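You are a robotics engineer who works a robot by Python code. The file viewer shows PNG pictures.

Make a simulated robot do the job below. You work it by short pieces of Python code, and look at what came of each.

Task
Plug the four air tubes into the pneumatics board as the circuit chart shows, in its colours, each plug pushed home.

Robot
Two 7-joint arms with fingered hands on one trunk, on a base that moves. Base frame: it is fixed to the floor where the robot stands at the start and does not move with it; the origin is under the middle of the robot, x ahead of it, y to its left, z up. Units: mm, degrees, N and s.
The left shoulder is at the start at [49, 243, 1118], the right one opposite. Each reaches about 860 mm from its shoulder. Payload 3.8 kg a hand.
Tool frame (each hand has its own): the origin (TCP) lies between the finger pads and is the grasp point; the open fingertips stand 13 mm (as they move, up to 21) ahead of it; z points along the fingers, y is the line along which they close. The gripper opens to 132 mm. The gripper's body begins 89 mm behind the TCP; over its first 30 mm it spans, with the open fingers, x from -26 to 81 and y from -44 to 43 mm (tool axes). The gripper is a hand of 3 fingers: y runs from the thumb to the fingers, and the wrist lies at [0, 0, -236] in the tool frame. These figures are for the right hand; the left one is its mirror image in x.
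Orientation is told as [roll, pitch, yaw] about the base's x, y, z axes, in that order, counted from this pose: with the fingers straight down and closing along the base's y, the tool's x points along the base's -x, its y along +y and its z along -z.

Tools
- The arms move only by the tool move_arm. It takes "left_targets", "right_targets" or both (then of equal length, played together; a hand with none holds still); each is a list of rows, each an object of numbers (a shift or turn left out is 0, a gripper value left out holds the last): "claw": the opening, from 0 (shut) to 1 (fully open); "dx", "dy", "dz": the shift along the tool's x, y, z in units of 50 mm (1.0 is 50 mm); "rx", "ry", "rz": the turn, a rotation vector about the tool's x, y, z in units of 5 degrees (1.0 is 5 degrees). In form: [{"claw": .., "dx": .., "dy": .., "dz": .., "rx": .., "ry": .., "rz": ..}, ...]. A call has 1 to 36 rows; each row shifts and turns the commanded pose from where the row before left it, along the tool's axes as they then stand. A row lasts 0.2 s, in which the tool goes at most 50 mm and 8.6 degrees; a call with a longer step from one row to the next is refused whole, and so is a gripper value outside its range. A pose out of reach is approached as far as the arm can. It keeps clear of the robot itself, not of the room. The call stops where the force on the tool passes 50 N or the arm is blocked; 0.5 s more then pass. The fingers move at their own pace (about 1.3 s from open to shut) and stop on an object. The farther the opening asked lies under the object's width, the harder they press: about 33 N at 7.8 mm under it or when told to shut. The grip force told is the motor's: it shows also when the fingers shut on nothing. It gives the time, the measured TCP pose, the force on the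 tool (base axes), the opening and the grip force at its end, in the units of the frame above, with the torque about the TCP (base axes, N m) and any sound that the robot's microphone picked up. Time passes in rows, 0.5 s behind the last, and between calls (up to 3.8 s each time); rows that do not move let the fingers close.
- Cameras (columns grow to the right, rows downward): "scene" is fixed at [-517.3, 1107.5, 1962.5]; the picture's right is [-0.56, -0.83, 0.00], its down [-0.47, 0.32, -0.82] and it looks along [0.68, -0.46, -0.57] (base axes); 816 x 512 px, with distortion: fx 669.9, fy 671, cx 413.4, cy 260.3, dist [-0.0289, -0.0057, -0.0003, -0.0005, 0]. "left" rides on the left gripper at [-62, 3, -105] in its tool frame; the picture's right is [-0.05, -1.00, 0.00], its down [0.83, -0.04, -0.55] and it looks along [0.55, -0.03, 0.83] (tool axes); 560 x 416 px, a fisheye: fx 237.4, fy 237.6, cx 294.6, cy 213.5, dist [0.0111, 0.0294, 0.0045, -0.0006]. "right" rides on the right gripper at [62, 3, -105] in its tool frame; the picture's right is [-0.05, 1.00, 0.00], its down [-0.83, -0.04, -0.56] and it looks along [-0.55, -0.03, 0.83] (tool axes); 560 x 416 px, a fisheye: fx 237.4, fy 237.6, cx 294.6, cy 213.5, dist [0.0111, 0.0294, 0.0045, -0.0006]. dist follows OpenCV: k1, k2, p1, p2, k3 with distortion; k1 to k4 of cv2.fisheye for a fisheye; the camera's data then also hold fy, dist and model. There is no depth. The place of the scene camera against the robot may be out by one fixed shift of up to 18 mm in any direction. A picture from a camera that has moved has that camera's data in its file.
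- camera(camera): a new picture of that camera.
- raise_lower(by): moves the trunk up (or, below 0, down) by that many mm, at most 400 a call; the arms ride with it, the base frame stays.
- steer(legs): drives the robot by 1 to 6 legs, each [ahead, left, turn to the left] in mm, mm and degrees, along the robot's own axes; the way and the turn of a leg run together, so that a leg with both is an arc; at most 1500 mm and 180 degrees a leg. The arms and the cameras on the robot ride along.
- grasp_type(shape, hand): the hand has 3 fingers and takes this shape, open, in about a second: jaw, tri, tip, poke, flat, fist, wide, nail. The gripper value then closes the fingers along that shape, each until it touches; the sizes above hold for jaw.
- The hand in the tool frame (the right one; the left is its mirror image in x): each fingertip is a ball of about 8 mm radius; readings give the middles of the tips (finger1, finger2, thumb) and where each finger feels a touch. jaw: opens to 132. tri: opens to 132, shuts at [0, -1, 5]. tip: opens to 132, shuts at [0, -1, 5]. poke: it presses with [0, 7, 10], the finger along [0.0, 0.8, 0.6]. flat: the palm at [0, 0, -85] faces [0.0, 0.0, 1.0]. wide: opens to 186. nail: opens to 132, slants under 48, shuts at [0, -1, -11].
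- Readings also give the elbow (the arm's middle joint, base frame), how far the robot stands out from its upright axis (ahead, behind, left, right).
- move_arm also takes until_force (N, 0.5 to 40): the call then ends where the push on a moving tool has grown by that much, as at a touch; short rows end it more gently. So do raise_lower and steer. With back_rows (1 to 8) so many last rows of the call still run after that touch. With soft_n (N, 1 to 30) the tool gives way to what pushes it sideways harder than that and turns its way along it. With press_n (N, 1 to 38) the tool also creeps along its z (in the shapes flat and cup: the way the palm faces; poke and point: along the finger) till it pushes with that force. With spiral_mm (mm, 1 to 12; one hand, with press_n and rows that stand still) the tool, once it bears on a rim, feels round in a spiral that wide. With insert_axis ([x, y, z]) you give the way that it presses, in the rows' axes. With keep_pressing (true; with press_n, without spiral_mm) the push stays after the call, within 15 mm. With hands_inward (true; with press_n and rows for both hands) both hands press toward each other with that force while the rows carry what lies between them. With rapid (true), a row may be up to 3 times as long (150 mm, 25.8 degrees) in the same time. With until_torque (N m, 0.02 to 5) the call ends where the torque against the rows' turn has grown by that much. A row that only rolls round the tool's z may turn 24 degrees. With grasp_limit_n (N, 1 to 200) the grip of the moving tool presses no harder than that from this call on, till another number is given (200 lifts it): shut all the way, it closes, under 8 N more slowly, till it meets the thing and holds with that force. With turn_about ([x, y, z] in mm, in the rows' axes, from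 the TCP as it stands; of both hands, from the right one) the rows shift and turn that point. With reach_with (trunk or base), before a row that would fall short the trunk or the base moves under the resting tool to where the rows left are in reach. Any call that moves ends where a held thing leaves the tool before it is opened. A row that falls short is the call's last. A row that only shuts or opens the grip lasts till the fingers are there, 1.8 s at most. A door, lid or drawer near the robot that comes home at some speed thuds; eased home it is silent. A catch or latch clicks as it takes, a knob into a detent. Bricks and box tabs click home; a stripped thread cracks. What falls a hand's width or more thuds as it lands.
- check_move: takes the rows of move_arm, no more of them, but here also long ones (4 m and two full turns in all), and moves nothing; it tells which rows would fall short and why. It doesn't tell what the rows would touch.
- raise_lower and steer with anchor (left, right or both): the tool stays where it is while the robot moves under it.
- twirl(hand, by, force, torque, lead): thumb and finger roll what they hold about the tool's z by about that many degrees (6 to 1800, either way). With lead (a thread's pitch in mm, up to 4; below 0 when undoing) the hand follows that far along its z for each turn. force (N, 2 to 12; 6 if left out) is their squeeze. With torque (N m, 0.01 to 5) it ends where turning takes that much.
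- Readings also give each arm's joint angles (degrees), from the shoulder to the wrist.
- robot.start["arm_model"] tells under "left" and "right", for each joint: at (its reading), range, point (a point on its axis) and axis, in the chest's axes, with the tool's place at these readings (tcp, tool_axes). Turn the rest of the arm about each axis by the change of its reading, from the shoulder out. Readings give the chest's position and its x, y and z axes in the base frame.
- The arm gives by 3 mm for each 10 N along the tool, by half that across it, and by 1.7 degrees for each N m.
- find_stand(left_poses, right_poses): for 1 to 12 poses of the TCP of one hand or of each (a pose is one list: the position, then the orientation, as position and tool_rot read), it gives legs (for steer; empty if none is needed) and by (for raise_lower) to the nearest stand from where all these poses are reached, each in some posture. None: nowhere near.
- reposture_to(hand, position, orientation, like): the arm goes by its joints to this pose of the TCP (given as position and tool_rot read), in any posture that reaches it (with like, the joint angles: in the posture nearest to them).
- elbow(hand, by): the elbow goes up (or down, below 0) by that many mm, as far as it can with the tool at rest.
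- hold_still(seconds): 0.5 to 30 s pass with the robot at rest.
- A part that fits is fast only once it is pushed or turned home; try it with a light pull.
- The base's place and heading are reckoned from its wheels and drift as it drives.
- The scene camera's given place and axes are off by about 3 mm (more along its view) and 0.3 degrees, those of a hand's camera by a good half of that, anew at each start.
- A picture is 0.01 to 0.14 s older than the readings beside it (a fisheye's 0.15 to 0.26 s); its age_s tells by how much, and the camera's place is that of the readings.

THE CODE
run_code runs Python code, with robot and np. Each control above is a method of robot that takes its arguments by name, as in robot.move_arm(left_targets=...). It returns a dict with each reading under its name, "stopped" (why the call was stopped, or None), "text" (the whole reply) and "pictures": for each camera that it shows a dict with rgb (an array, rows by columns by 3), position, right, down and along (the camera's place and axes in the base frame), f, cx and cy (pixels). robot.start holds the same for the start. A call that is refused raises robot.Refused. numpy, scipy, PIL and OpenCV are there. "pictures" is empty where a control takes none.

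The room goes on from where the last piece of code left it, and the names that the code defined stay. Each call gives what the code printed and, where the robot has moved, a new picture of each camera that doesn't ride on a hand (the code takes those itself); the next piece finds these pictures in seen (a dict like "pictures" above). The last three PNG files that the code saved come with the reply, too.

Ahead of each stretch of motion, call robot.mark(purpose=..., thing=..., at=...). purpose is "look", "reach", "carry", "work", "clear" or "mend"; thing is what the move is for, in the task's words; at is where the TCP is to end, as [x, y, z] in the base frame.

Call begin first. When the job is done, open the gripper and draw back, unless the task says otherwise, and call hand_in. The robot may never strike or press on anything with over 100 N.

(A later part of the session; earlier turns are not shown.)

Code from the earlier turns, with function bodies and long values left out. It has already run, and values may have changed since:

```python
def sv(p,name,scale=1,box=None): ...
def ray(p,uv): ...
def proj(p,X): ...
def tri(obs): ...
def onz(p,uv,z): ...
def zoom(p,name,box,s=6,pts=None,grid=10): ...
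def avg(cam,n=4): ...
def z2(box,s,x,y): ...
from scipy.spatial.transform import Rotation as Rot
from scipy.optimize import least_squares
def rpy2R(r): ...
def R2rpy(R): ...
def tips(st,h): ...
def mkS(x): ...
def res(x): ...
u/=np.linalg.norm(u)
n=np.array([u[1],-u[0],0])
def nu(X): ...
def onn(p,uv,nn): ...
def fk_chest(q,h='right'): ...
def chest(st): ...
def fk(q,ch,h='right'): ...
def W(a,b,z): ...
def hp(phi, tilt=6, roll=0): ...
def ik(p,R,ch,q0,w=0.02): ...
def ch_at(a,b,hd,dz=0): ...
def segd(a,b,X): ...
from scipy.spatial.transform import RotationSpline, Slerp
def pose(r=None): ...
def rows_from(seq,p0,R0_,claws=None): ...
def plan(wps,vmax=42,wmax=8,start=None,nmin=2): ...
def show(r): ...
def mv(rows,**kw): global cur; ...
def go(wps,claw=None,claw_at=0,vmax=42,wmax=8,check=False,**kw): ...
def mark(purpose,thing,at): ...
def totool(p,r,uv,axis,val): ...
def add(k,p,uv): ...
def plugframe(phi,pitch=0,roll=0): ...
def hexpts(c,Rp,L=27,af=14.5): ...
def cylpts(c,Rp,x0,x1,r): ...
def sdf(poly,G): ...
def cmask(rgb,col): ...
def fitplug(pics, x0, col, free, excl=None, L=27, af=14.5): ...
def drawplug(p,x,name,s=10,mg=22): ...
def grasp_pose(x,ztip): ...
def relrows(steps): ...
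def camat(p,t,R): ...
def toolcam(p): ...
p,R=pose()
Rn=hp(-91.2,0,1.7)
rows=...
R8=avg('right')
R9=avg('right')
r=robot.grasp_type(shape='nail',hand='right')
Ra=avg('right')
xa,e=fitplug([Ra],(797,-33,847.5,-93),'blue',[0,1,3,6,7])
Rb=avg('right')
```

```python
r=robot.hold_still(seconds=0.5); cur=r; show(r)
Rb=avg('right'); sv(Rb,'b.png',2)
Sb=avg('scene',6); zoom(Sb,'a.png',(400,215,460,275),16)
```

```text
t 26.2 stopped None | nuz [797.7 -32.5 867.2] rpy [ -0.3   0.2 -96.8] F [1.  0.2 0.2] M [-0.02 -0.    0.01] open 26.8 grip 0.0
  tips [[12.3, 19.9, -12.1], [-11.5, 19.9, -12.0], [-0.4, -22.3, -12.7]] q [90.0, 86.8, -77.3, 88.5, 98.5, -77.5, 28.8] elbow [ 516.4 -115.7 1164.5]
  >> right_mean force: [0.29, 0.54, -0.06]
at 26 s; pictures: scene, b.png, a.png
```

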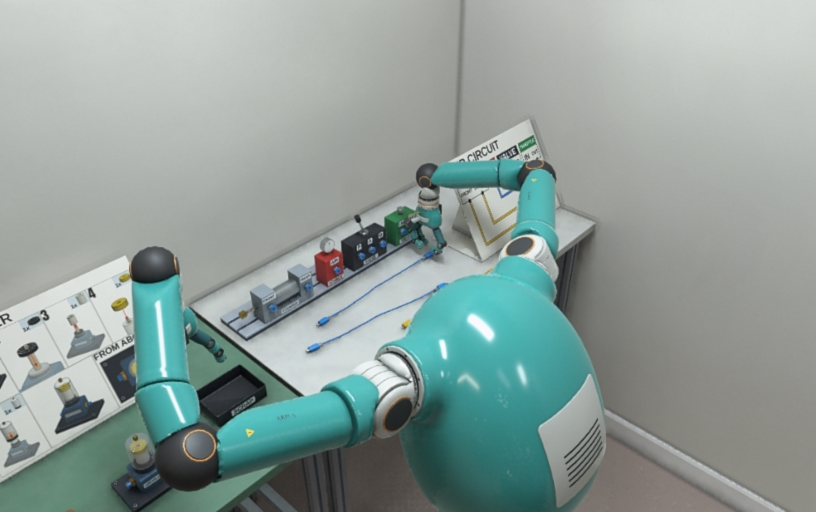

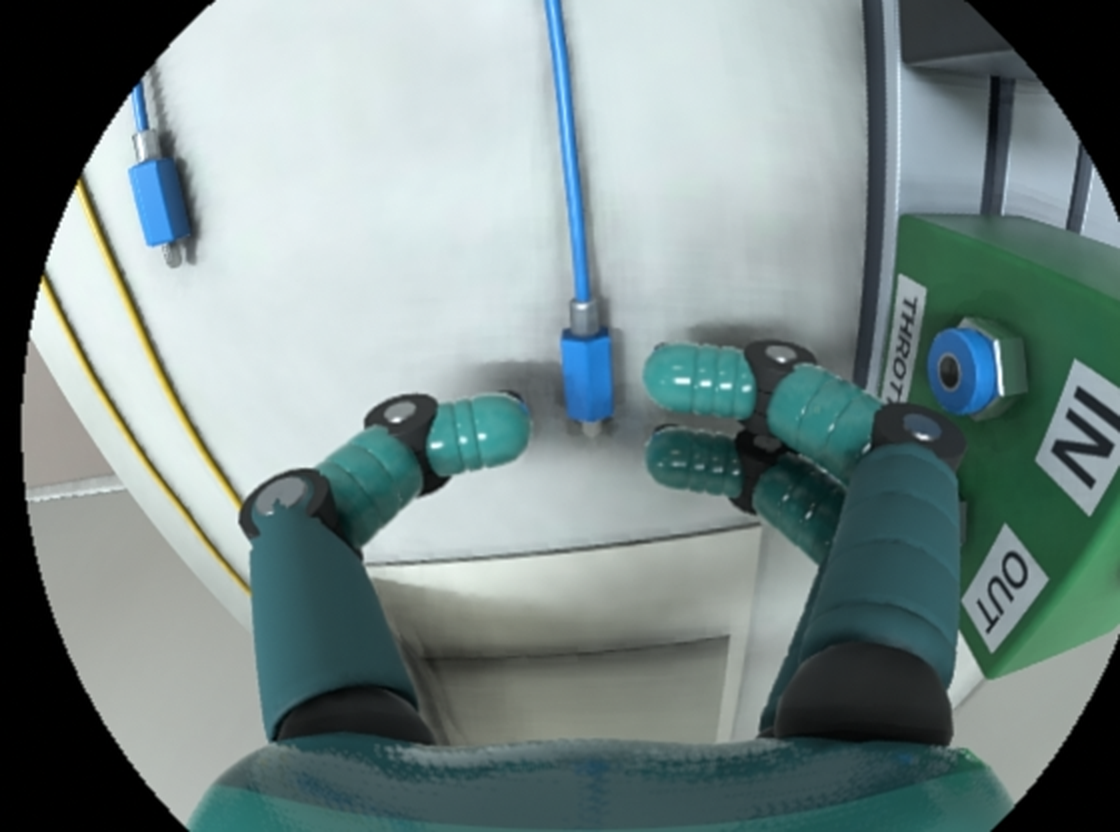

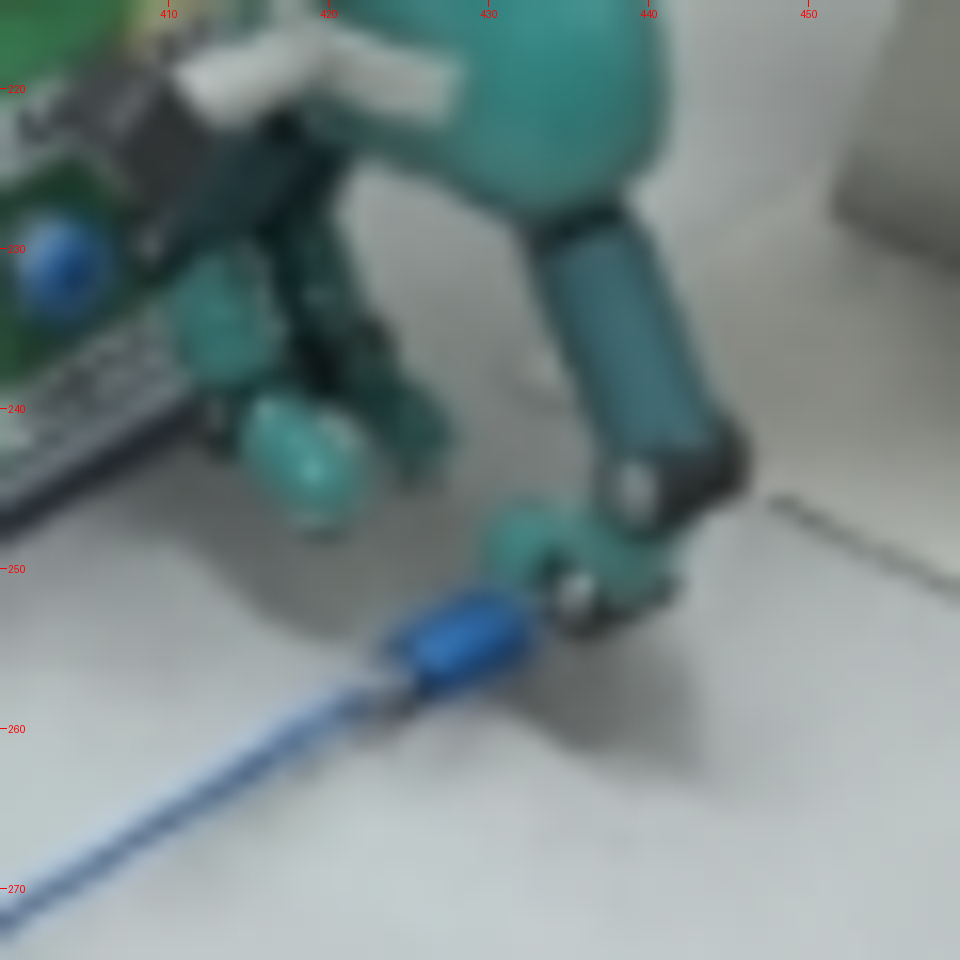

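```python
TILT=0
def toolcam(p): return camat(p,np.zeros(3),hp(0,0))
def tt(p,uv,x): # point in (forward,left,up) from the TCP, on the plane 'forward = x'
    return nu(onn(toolcam(p),uv,x))
for nm,uv,x in [('f1 dist',(780,352),-21),('f1 mid',(921,427),-23),('th dist',(400,410),-9),('th mid',(283,494),-11)]:
    print(nm,tt(Rb,(uv[0]/2-.25,uv[1]/2-.25),x))
ZP=847.6; ZT=840.6
def plug_rel(p,col,zrel,x0=(4,0,0)):
    x,e=fitplug([toolcam(p)],(x0[0],x0[1],zrel,x0[2]),col,[0,1,3,6,7]); print('plug rel',x.round(1),round(e,3)); return x
x=plug_rel(Rb,'blue',ZP-867.2)
p,R=pose(); BACK=6.5
tgt=p+R@np.array([-(x[0]-BACK),x[1]+1.0,0]); tgt[2]=842
go([(tgt,hp(-96.8+x[3],0,0))],None,vmax=10)
r=mv([{}]*5,press_n=3)
Rc=avg('right'); zoom(Rc,'a.png',(185,130,415,270),6); x=plug_rel(Rc,'blue',10,(6,0,0))
```

```text
f1 dist [-21.   42.   18.4]
f1 mid [-23.   55.9  50.8]
th dist [ -9.  -43.1  14.9]
th mid [-11.  -57.1  47. ]
plug rel [  2.2   0.3 -19.6  -0.    0.    0.   24.1  14.6] 0.058
t 27.5 stopped None | nuz [798.8 -30.6 844. ] rpy [  0.2  -0.2 -96.8] F [0.3 0.4 0. ] M [-0.01  0.03  0.02] open 25.4 grip 0.2
  tips [[12.1, 21.2, -10.6], [-12.2, 21.3, -11.4], [0.4, -21.5, -12.6]] q [87.7, 85.2, -77.8, 88.1, 96.9, -74.6, 29.6] elbow [ 523.5 -113.9 1154.5]
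  >> right joints allow a turn about the tool's z of: [140.0, -200.0]
t 28.9 stopped None | nuz [800.1 -30.5 837.4] rpy [  0.2  -0.1 -96.9] F [-0.3 -0.   1. ] M [ 0.01  0.01 -0.03] open 25.4 grip 0.0
  tips [[12.1, 21.2, -10.6], [-12.2, 21.3, -11.4], [0.4, -21.5, -12.6]] q [87.1, 84.9, -77.9, 88.0, 96.6, -73.9, 29.7] elbow [ 524.  -115.4 1150.9]
  >> right_mean force: [-0.01, 0.01, 0.06]
  >> right_touch: [-, -, [0.2, -21.6, -2.7]]
  >> right joints allow a turn about the tool's z of: [140.0, -200.0]
plug rel [ 4.  -1.3 10.   1.   0.   0.  23.  14.6] 0.087
at 29 s; pictures: scene, a.png
```

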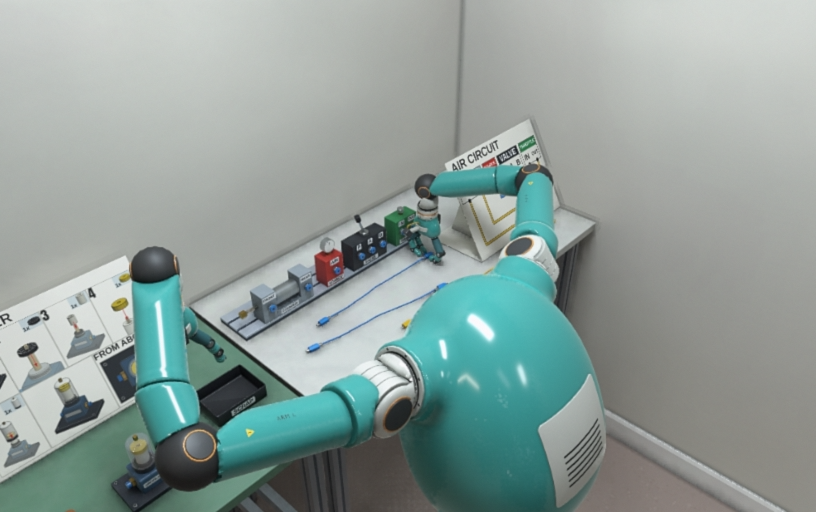

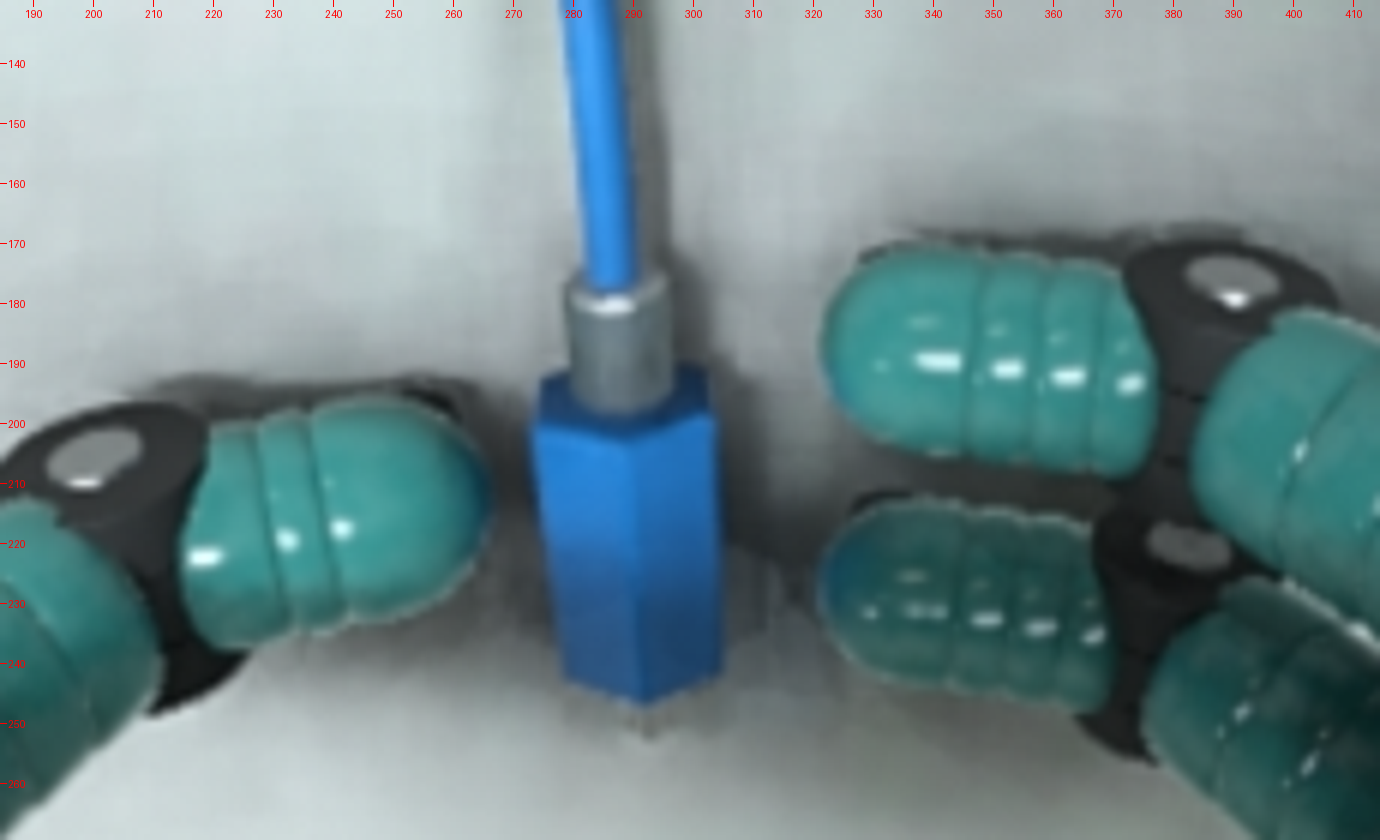

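```python
r=mv([dict(dx=2.2/50,dy=-1.0/50),{},{}],press_n=3)
r=mv([dict(claw=0.0),{}],press_n=3,grasp_limit_n=5)
Rd=avg('right'); zoom(Rd,'a.png',(185,130,415,270),6)
```

```text
t 29.6 stopped None | nuz [799.9 -28.8 837.2] rpy [  0.3  -0.1 -96.9] F [ 0.6 -0.2  3.8] M [-0.03 -0.02  0.01] open 26.2 grip 0.0
  tips [[12.1, 21.2, -10.6], [-12.2, 21.3, -11.4], [0.4, -21.5, -12.6]] q [87.1, 84.9, -77.9, 88.4, 96.4, -73.8, 30.1] elbow [ 524.  -115.4 1150.9]
  >> right_mean force: [0.35, -0.91, 2.12]
  >> right_touch: [[13.0, 15.5, -3.0], [-10.5, 16.4, -2.4], [-0.2, -21.9, -2.9]]
  >> right joints allow a turn about the tool's z of: [140.0, -200.0]
t 30.5 stopped None | nuz [799.7 -28.4 837. ] rpy [  0.2  -0.2 -96.9] F [-0.1  0.3  2.6] M [0.02 0.   0.  ] open 12.3 grip 0.1
  tips [[11.1, 10.7, -10.7], [-12.1, 12.5, -10.8], [-0.8, -17.5, -12.3]] q [87.1, 84.8, -77.9, 88.4, 96.4, -73.8, 30.1] elbow [ 524.  -115.4 1150.9]
  >> right_mean force: [0.01, -0.18, 2.34]
  >> right_touch: [[12.5, 8.9, -6.8], [-10.9, 8.9, -6.5], [0.0, -11.8, -7.5]]
  >> right joints allow a turn about the tool's z of: [140.0, -200.0]
at 31 s; pictures: scene, a.png
```

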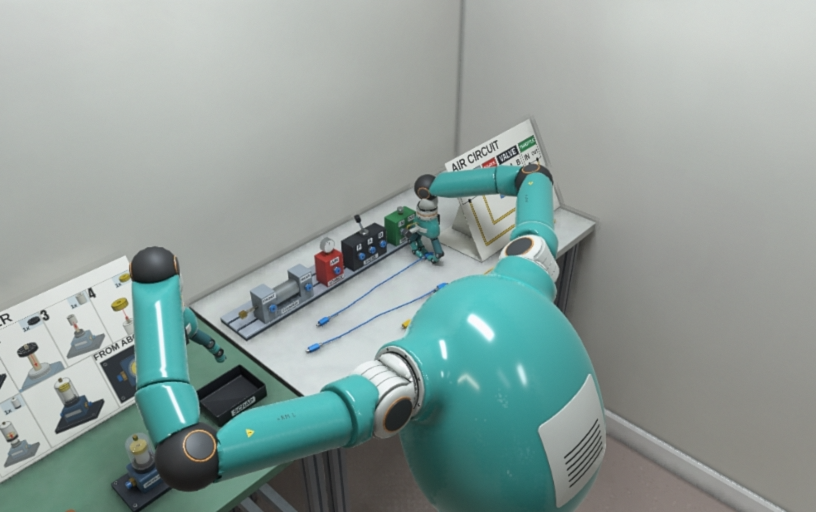

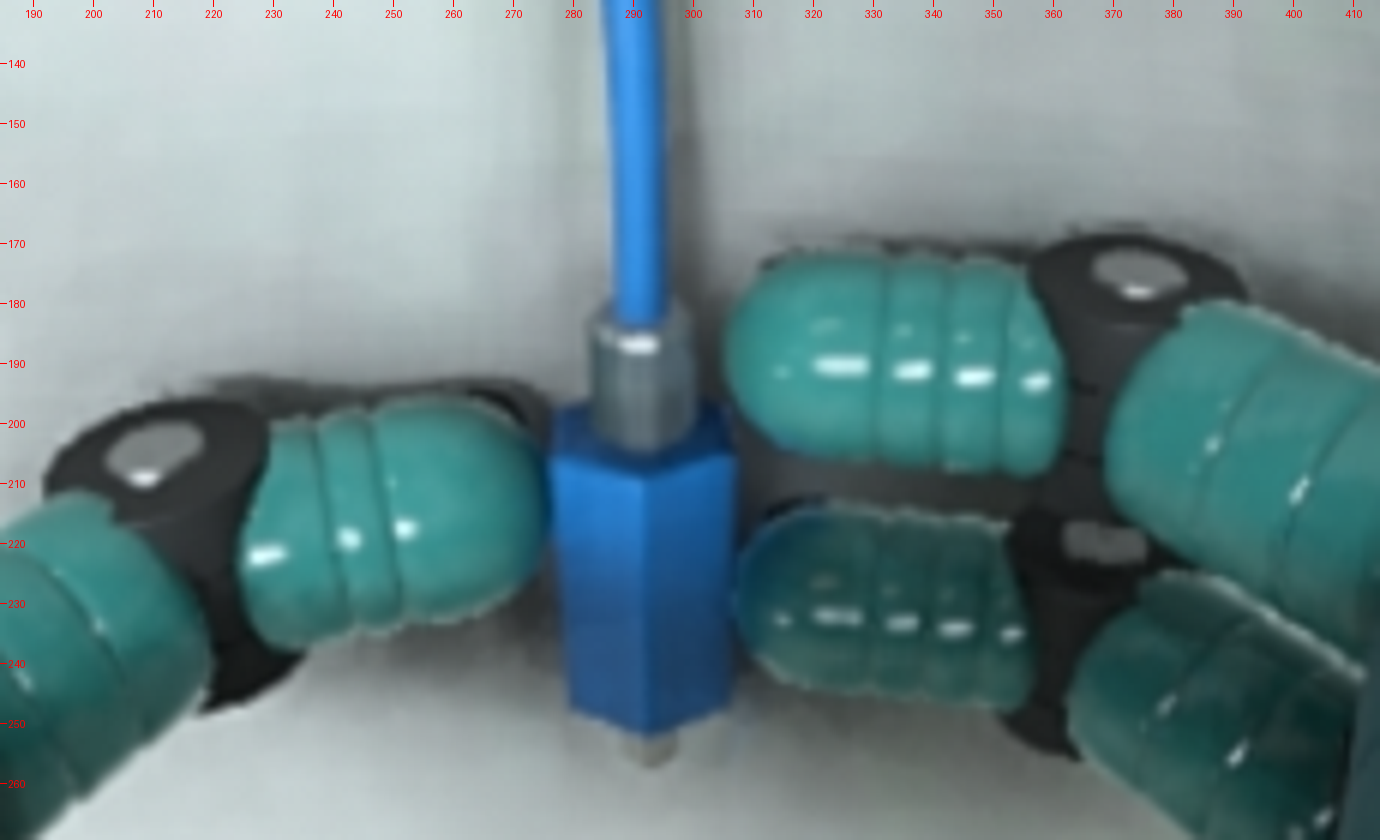

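```python
r=mv([{}]*4,press_n=3)
Rd=avg('right',2); zoom(Rd,'a.png',(185,130,415,270),6)
if r['right_finger_force']>3:
    mark('carry','blue air tube, right plug',W(825,149,892))
    r=mv(relrows([(0,0,4),(0,0,8),(0,0,8)]))
    Re=avg('right'); zoom(Re,'b.png',(185,130,415,270),6)
```

```text
t 31.5 stopped None | nuz [799.6 -28.4 836.5] rpy [  0.2  -0.1 -96.9] F [-0.1 -0.2  2. ] M [ 0.01  0.03 -0.01] open 10.5 grip 5.2
  tips [[12.5, 8.9, -10.6], [-12.1, 12.5, -10.8], [-0.8, -17.5, -12.3]] q [87.1, 84.8, -77.9, 88.4, 96.5, -73.9, 30.1] elbow [ 524.  -115.4 1150.9]
  >> right_mean force: [-0.77, -0.17, 3.1]
  >> right_touch: [[9.7, 4.4, -10.1], [-12.2, 7.0, -11.1], [-0.4, -11.3, -8.0]]
  >> right joints allow a turn about the tool's z of: [140.0, -200.0]
t 32.6 stopped None | nuz [799.  -28.7 853.9] rpy [  0.2  -0.2 -96.9] F [-1.  -0.3  0.3] M [ 0.    0.   -0.03] open 9.8 grip 5.2
  tips [[12.5, 8.9, -10.6], [-12.1, 12.5, -10.8], [-0.2, -16.4, -11.6]] q [88.4, 85.8, -76.8, 88.9, 97.1, -76.2, 30.0] elbow [ 521.1 -115.2 1158.7]
  >> right_touch: [[9.6, 2.2, -12.3], [-12.5, 7.0, -10.8], [0.2, -9.8, -10.5]]
  >> right joints allow a turn about the tool's z of: [140.0, -200.0]
at 33 s; pictures: scene, a.png, b.png
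```

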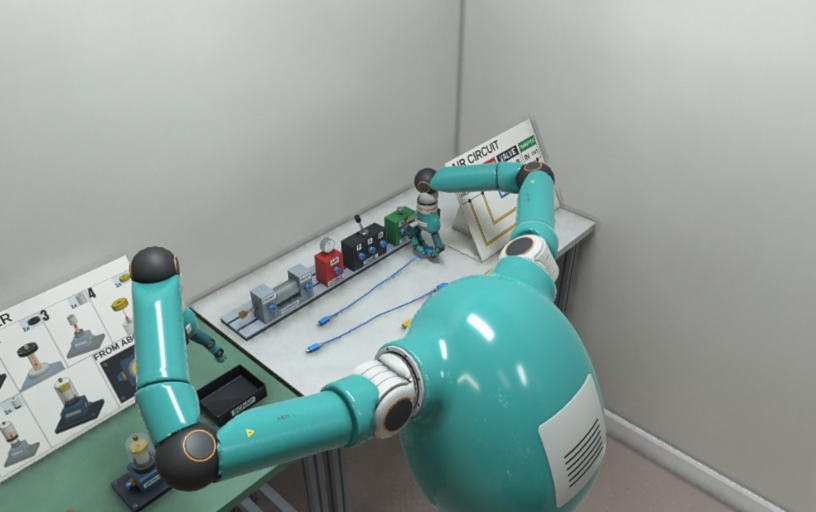

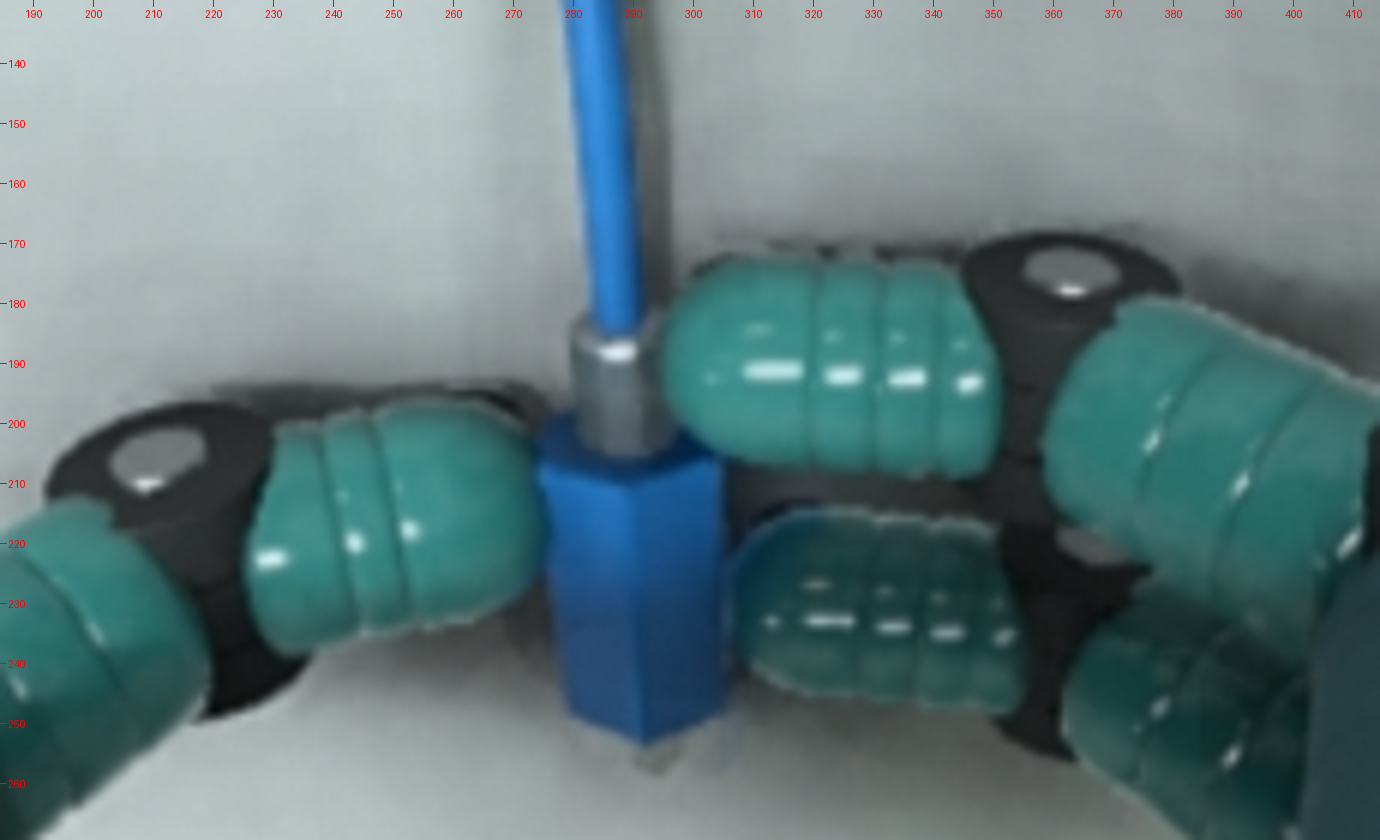

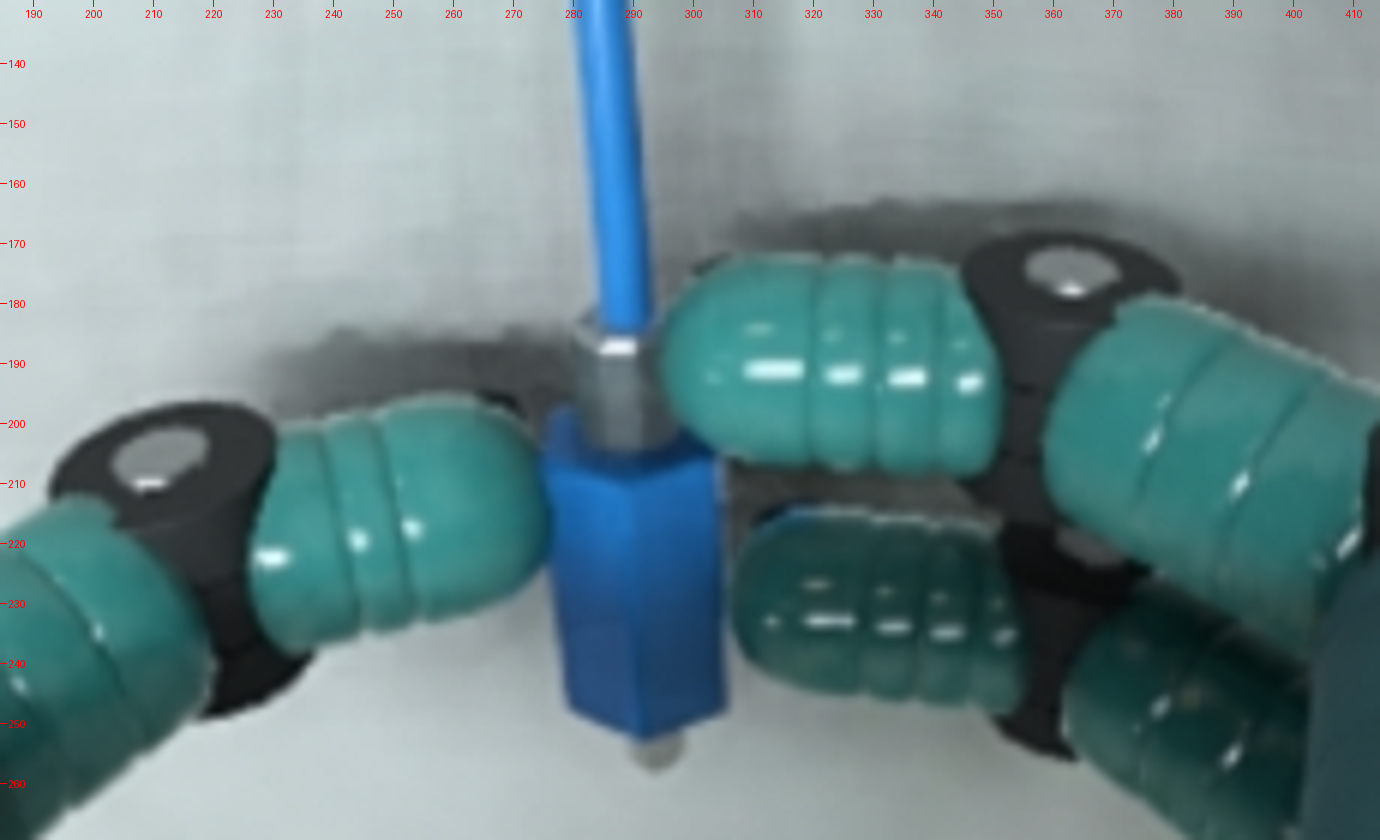

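```python
go([(W(790,20,880),hp(-65,0)),(W(800,115,890),hp(-15,0)),(W(826,149.5,890.5),hp(-0.7,0))],None,vmax=30,grasp_limit_n=15)
Rf=avg('right'); sv(Rf,'r.png',2); zoom(Rf,'a.png',(225,170,365,320),7)
```

```text
t 35.9 stopped None | nuz [824.8 151.4 891.3] rpy [ 0.1  0.  -0.3] F [ 0.4 -0.2 -0.7] M [-0.05  0.02 -0.01] open 6.4 grip 15.1
  tips [[12.4, 8.2, -11.0], [-12.0, 11.9, -10.8], [-0.7, -15.1, -11.0]] q [98.0, 67.7, -73.8, 92.9, 93.8, -85.3, -42.5] elbow [ 601.7  -48.8 1150.6]
  >> right_touch: [[11.1, 1.6, -10.5], [-12.6, 5.6, -9.7], [0.6, -9.2, -9.5]]
  >> right joints allow a turn about the tool's z of: [210.0, -130.0]
at 36 s; pictures: scene, r.png, a.png
```

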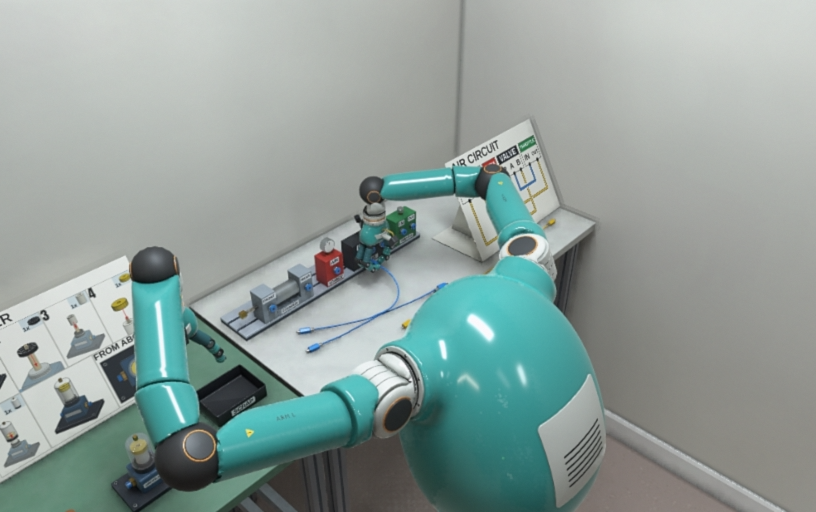

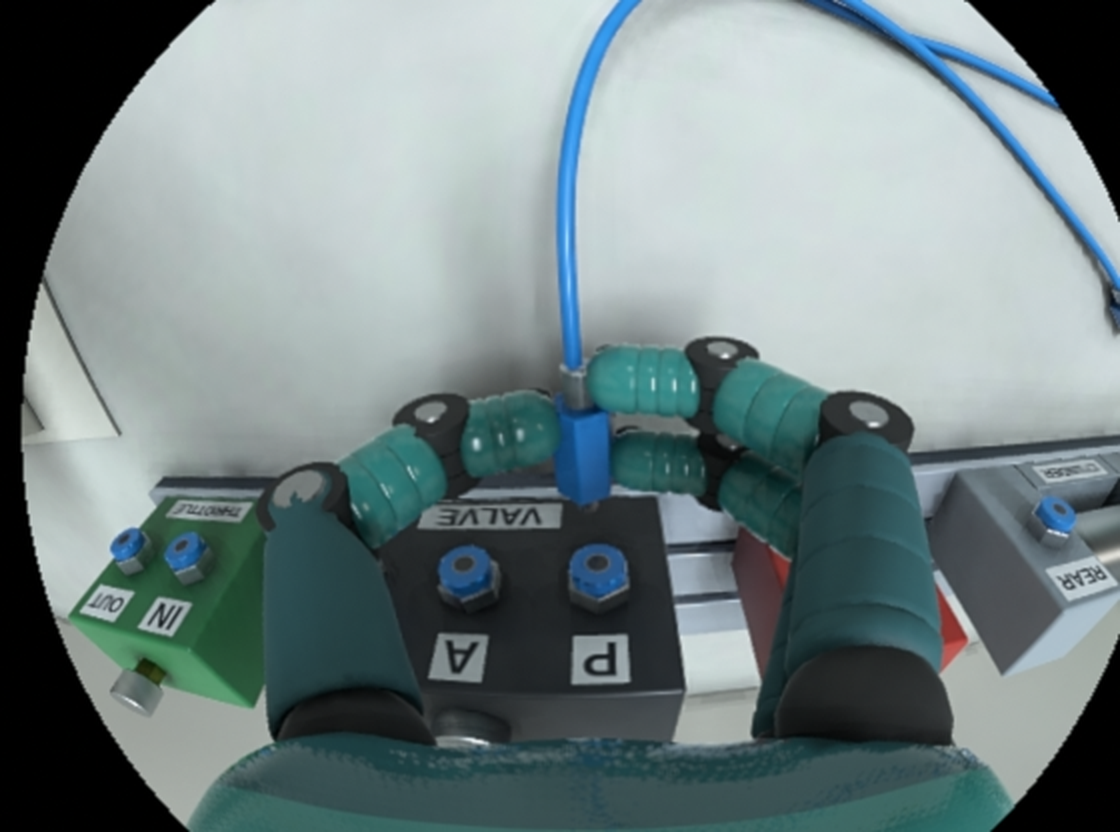

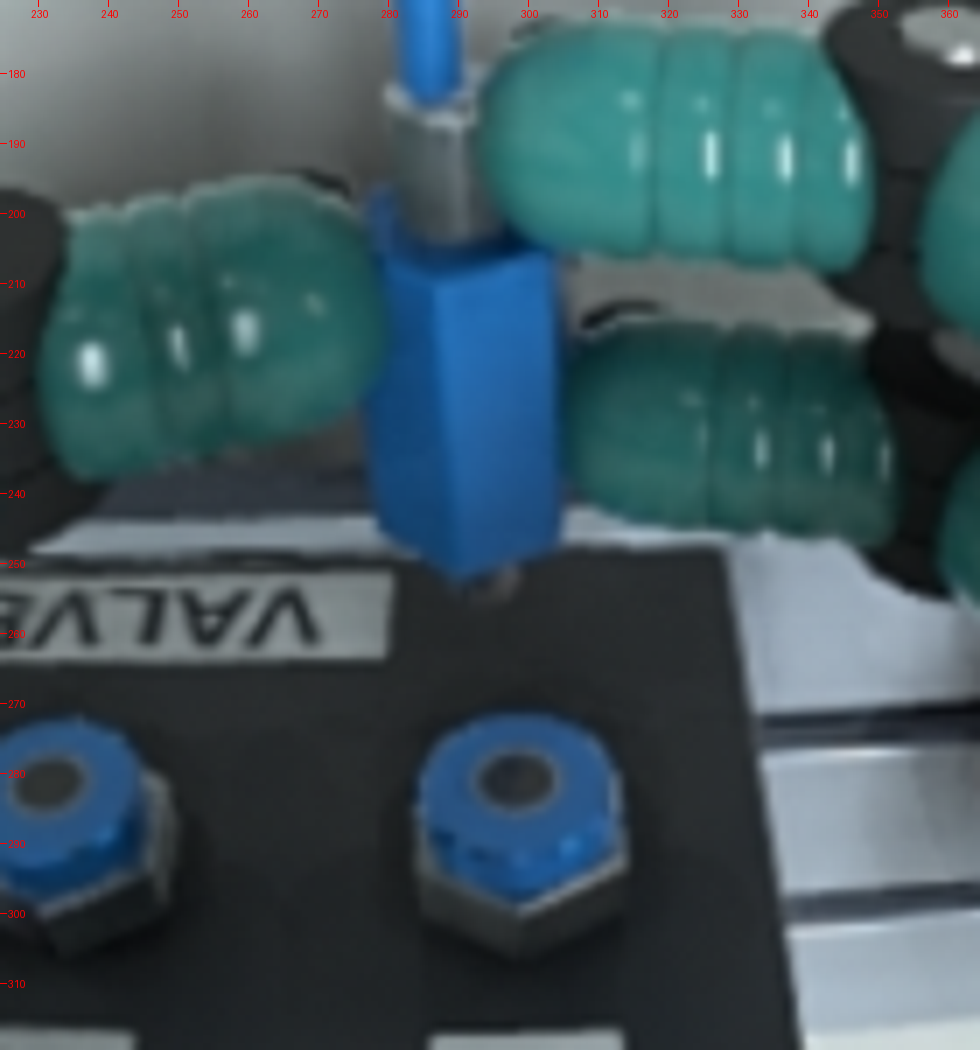

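```python
from scipy.ndimage import map_coordinates
PU={'FRONT':455.6,'REAR':339.2,'AIR':238.6,'P':148.4,'A':106.4,'B':64.4,'IN':-19.6,'OUT':-61.6}
BY=-0.7
def portpos(k): return W(877.0+(PU[k]-148.4)*np.sin(np.radians(-BY)),PU[k],901.0)
def findhole(p,X,srch=6):
    f=p['rgb'].astype(float); m=np.clip(((f[...,2]-f[...,0])/(f[...,2]+f[...,0]+20)-0.1)/0.25,0,1)*np.clip((f[...,2]-f[...,1])/15,0,1)
    a=np.radians(np.arange(24)*15)
    ring=lambda rs: np.array([[0,r*np.cos(t),r*np.sin(t)] for r in rs for t in a])@np.array([n,u,[0,0,1]])
    inn,out=ring([0.8,2,3,3.6]),ring([4.6,5.4,6.4])
    def sc(d):
        c=X+W(0,d[0],d[1]); A=proj(p,c+inn); B=proj(p,c+out)
        return map_coordinates(m,[B[:,1],B[:,0]],order=1).mean()-map_coordinates(m,[A[:,1],A[:,0]],order=1).mean()
    g=np.arange(-srch,srch+.1,1.0); best=max(((sc((i,j)),i,j) for i in g for j in g))
    g=np.arange(-1,1.01,0.2); best=max(((sc((best[1]+i,best[2]+j)),best[1]+i,best[2]+j) for i in g for j in g))
    return proj(p,X+W(0,best[1],best[2])),best[0]
def boardfit(p,keys=None,thr=0.45,extra=None,verbose=True):
    obs={}
    for k in keys or PU:
        uv=proj(p,portpos(k))
        if not(10<uv[0]<550 and 10<uv[1]<370): continue
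        uv,s=findhole(p,portpos(k))
        if s>thr: obs[k]=uv
    if extra: obs.update(extra)
    c=p['position']
    def X(k,y): return c+Rot.from_rotvec(np.radians(y[3:])).as_matrix()@(portpos(k)+W(*y[:3])-c)
    def f(y): return np.r_[np.concatenate([(proj(p,X(k,y))-uv)/0.4 for k,uv in obs.items()]),y[:3]/3,y[3:]/0.2]
    o=least_squares(f,np.zeros(6))
    if verbose: print('holes',{k:v.round(1).tolist() for k,v in obs.items()},'\n shift',o.x.round(2),'res px',(o.fun[:-6]*0.4).round(1))
    return {k:X(k,o.x) for k in PU},obs
t,R=pose(); Cf=camat(Rf,t,R)
PP,obs=boardfit(Cf); print('P rel',(R.T@(PP['P']-t)*[-1,1,-1]).round(1))
zoom(Cf,'a.png',(30,230,560,330),3,list(obs.values()))
for z in (9,10.5,12):
    T=toolcam(Rf); x=plug_rel(Rf,'blue',z,(7,-1.5,1))
    print('  ridge',nu(onz(T,z2((225,170),7,437,287),z+8)),nu(onz(T,z2((225,170),7,461,581),z+8)),'tip',nu(onz(T,z2((225,170),7,490,603),z)),'tube',nu(onz(T,z2((225,170),7,435,102),z+2)))
```

```text
holes {'P': [298.4, 281.0], 'A': [231.5, 281.5], 'IN': [90.1, 272.4]} 
 shift [-1.72  3.48  1.06 -0.04 -0.    0.02] res px [-0.   0.  -0.1  0.   0.1 -0.1]
P rel [50.4  0.7 10.8]
plug rel [ 1.8  3.5  9.  29.2  0.   0.  21.1 30.6] 0.364
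  ridge [-4.9 -2.2 17. ] [20.4 -2.2 17. ] tip [30.4 -0.7  9. ] tube [-14.9  -1.8  11. ]
plug rel [ 0.9  3.3 10.5 29.3  0.   0.  20.8 29.8] 0.359
  ridge [-5.9 -2.1 18.5] [19.  -2.1 18.5] tip [29.  -0.6 10.5] tube [-15.7  -1.7  12.5]
plug rel [-0.   3.2 12.  29.4  0.   0.  20.5 29.1] 0.355
  ridge [-6.9 -1.9 20. ] [17.6 -2.  20. ] tip [27.5 -0.5 12. ] tube [-16.4  -1.6  14. ]
at 36 s; pictures: a.png
```

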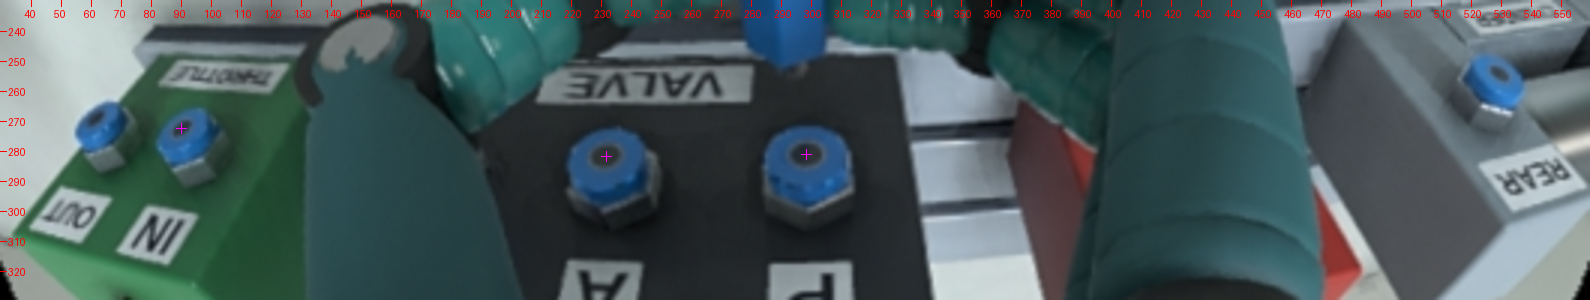

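```python
def cmask(rgb,col):
    f=rgb.astype(float)
    if col=='blue':
        m=(f[...,2]-f[...,0])/(f[...,2]+f[...,0]+20); g=(f[...,2]-f[...,1])/(f[...,2]+f[...,1]+10)
        return np.clip((m-0.04)/0.36,0,1)*np.clip((g-0.02)/0.08,0,1)
    m=(0.5*(f[...,0]+f[...,1])-f[...,2])/(0.5*(f[...,0]+f[...,1])+f[...,2]+20); g=(f[...,0]-f[...,2])/(f[...,0]+f[...,2]+10)
    return np.clip((m-0.03)/0.42,0,1)*np.clip(g/0.1,0,1)
def frows(steps): # steps in (forward,left,up) of the hand
    return [dict(dx=-s[0]/50,dy=s[1]/50,dz=-s[2]/50) for s in steps]
mark('work','blue air tube, plug into P',W(856,152,891))
r=mv(frows([(8,1.0,0.3),(7,0.6,0.2),(3,0,0)]),grasp_limit_n=20)
Rg=avg('right'); zoom(Rg,'a.png',(245,175,345,295),9)
t,R=pose(); Cg=camat(Rg,t,R)
PP,obs=boardfit(Cg,thr=0.35); print('P rel',(R.T@(PP['P']-t)*[-1,1,-1]).round(1))
x=plug_rel(Rg,'blue',10.3,(7,-1.5,1))
```

```text
t 36.7 stopped None | nuz [844.3 150.9 891.5] rpy [ 0.1  0.  -0.4] F [ 0.9 -0.4 -1. ] M [-0.   -0.01 -0.01] open 5.7 grip 20.5
  tips [[12.3, 6.9, -10.9], [-11.6, 10.9, -11.7], [-0.7, -15.1, -11.0]] q [98.5, 65.1, -73.7, 87.6, 93.6, -86.0, -45.2] elbow [ 611.   -34.2 1149.6]
  >> right_touch: [[10.8, 1.4, -10.0], [-12.5, 6.6, -9.9], [0.1, -9.4, -9.6]]
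  >> right joints allow a turn about the tool's z of: [220.0, -120.0]
holes {'REAR': [537.7, 236.5], 'P': [296.5, 259.4], 'A': [223.8, 260.6], 'IN': [78.0, 255.5]} 
 shift [-0.55  2.96  0.75 -0.15 -0.04 -0.1 ] res px [ 0.1 -0.  -0.2 -0.   0.   0.   0.1 -0. ]
P rel [32.2  0.3 10.3]
plug rel [18.4 -0.6 10.3  0.8  0.   0.  39.8 14. ] 0.284
at 37 s; pictures: scene, a.png
```

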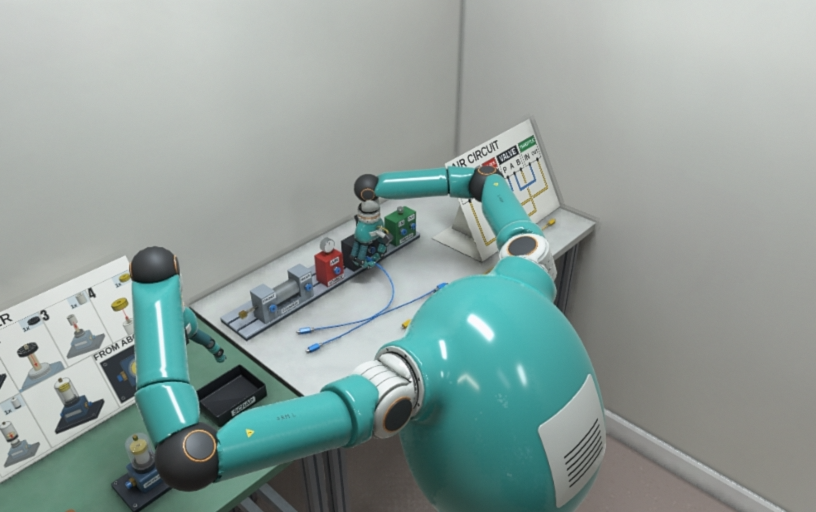

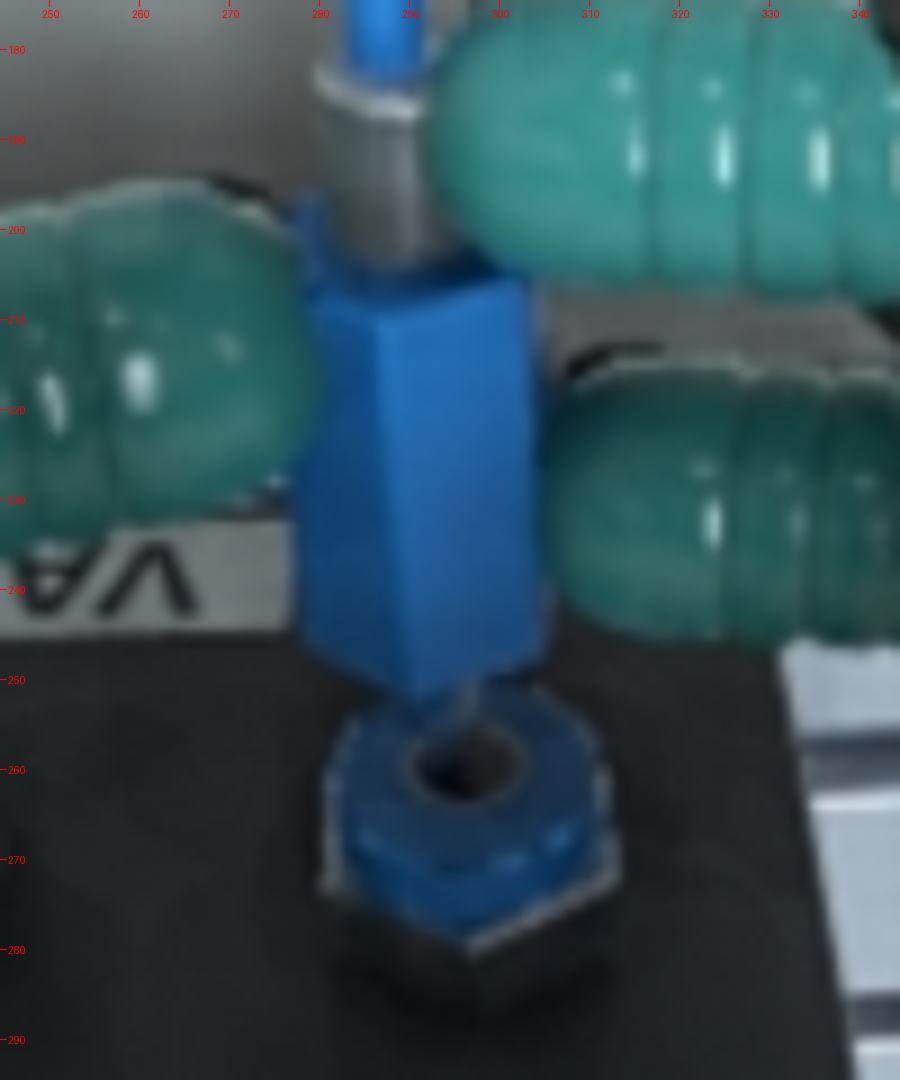

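```python
r=mv(frows([(0.5,2.0,0)]))
r=mv([{}]*6,press_n=14,spiral_mm=3,insert_axis=[-1,0,0])
Rh=avg('right'); zoom(Rh,'a.png',(245,175,345,295),9)
t,R=pose(); Ch=camat(Rh,t,R)
PP,obs=boardfit(Ch,keys=['REAR','A','IN','OUT','FRONT'],thr=0.35); print('P rel',(R.T@(PP['P']-t)*[-1,1,-1]).round(1))
```

```text
t 37.3 stopped None | nuz [843.4 153.5 892. ] rpy [ 0.1 -0.1 -0.4] F [ 0.4 -0.1 -0.5] M [0.03 0.01 0.01] open 5.7 grip 20.2
  tips [[12.3, 6.9, -10.9], [-11.6, 10.9, -11.7], [-0.7, -15.1, -11.0]] q [98.6, 64.9, -73.7, 87.5, 93.6, -86.0, -45.0] elbow [ 610.8  -35.7 1146.2]
  >> right_touch: [[11.3, 2.0, -10.0], [-11.7, 6.5, -10.0], [-0.1, -9.4, -9.7]]
  >> right joints allow a turn about the tool's z of: [210.0, -120.0]
t 42.2 stopped stopped in row 6 (right hand): it sank and bears again, or is held from two sides; the commanded pose is now the measured one | nuz [856.  153.1 892.9] rpy [-0.4 -4.5 -1.7] F [-4.5 -0.6  1. ] M [-0.   -0.02 -0.04] open 5.8 grip 20.1
  tips [[12.3, 6.9, -10.9], [-11.6, 10.9, -11.7], [-0.7, -15.1, -11.0]] q [98.1, 65.3, -73.2, 89.2, 89.8, -83.6, -42.3] elbow [ 610.4  -36.6 1143.3]
  >> right_mean force: [-6.72, -1.8, -0.18]
  >> right_touch: [[11.3, 1.8, -10.1], [-11.6, 5.2, -9.5], [-0.8, -9.2, -10.3]]
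  >> right joints allow a turn about the tool's z of: [210.0, -130.0]
  >> the right tool went since the first touch: [8.0, 2.0, 0.5]
  >> heard: snap
  >> stopped in row 6 (right hand): it sank and bears again, or is held from two sides; the commanded pose is now the measured one
holes {'REAR': [546.2, 219.3], 'IN': [73.5, 243.1]} 
 shift [-2.25  1.18  1.7   0.07  0.02 -0.02] res px [-0. -0.  0.  0.]
P rel [19.5 -2.9  8.3]
at 42 s; pictures: scene, a.png
```

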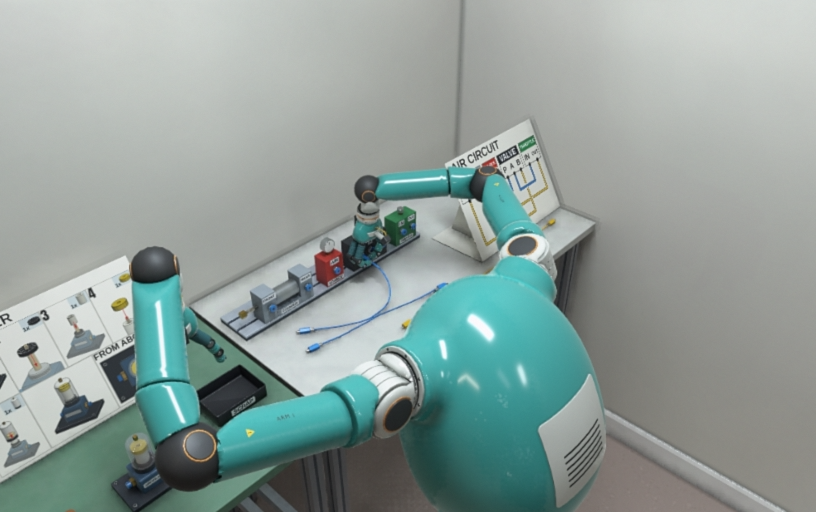

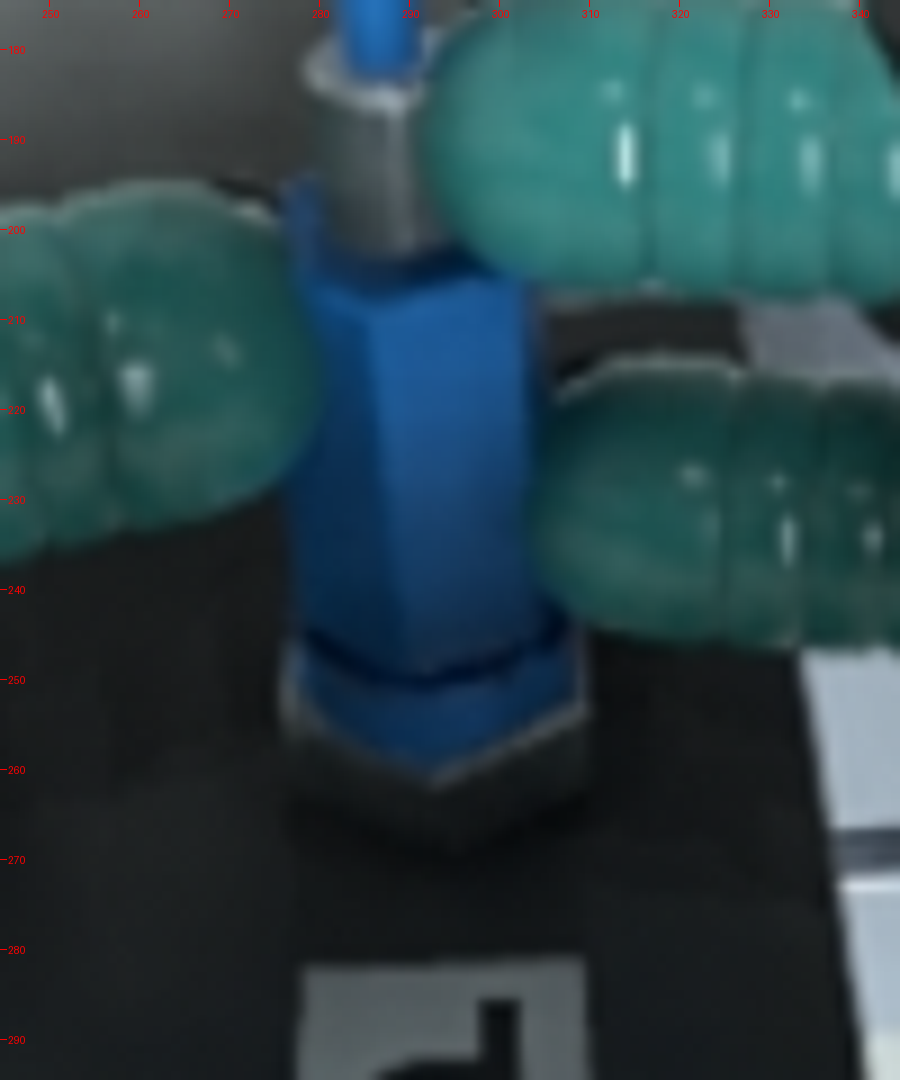

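```python
r=mv(relrows([(-0.7,0,0)]*4)+[{},{}],until_force=10)
Ri=avg('right'); zoom(Ri,'a.png',(245,175,345,295),9)
```

```text
t 43.5 stopped None | nuz [855.5 153.1 893. ] rpy [-0.2 -4.4 -1.7] F [ 3.2 -0.9  0.4] M [-0.01  0.01 -0.01] open 5.8 grip 19.9
  tips [[12.3, 6.9, -10.9], [-11.6, 10.9, -11.7], [-0.7, -15.1, -11.0]] q [98.1, 65.6, -73.1, 89.7, 89.7, -83.5, -42.0] elbow [ 610.3  -38.1 1147.1]
  >> right_mean force: [1.9, -0.39, 1.32]
  >> right_touch: [[11.9, 1.7, -11.0], [-10.8, 6.5, -8.2], [-0.2, -9.3, -10.3]]
  >> right joints allow a turn about the tool's z of: [210.0, -130.0]
at 44 s; pictures: scene, a.png
```

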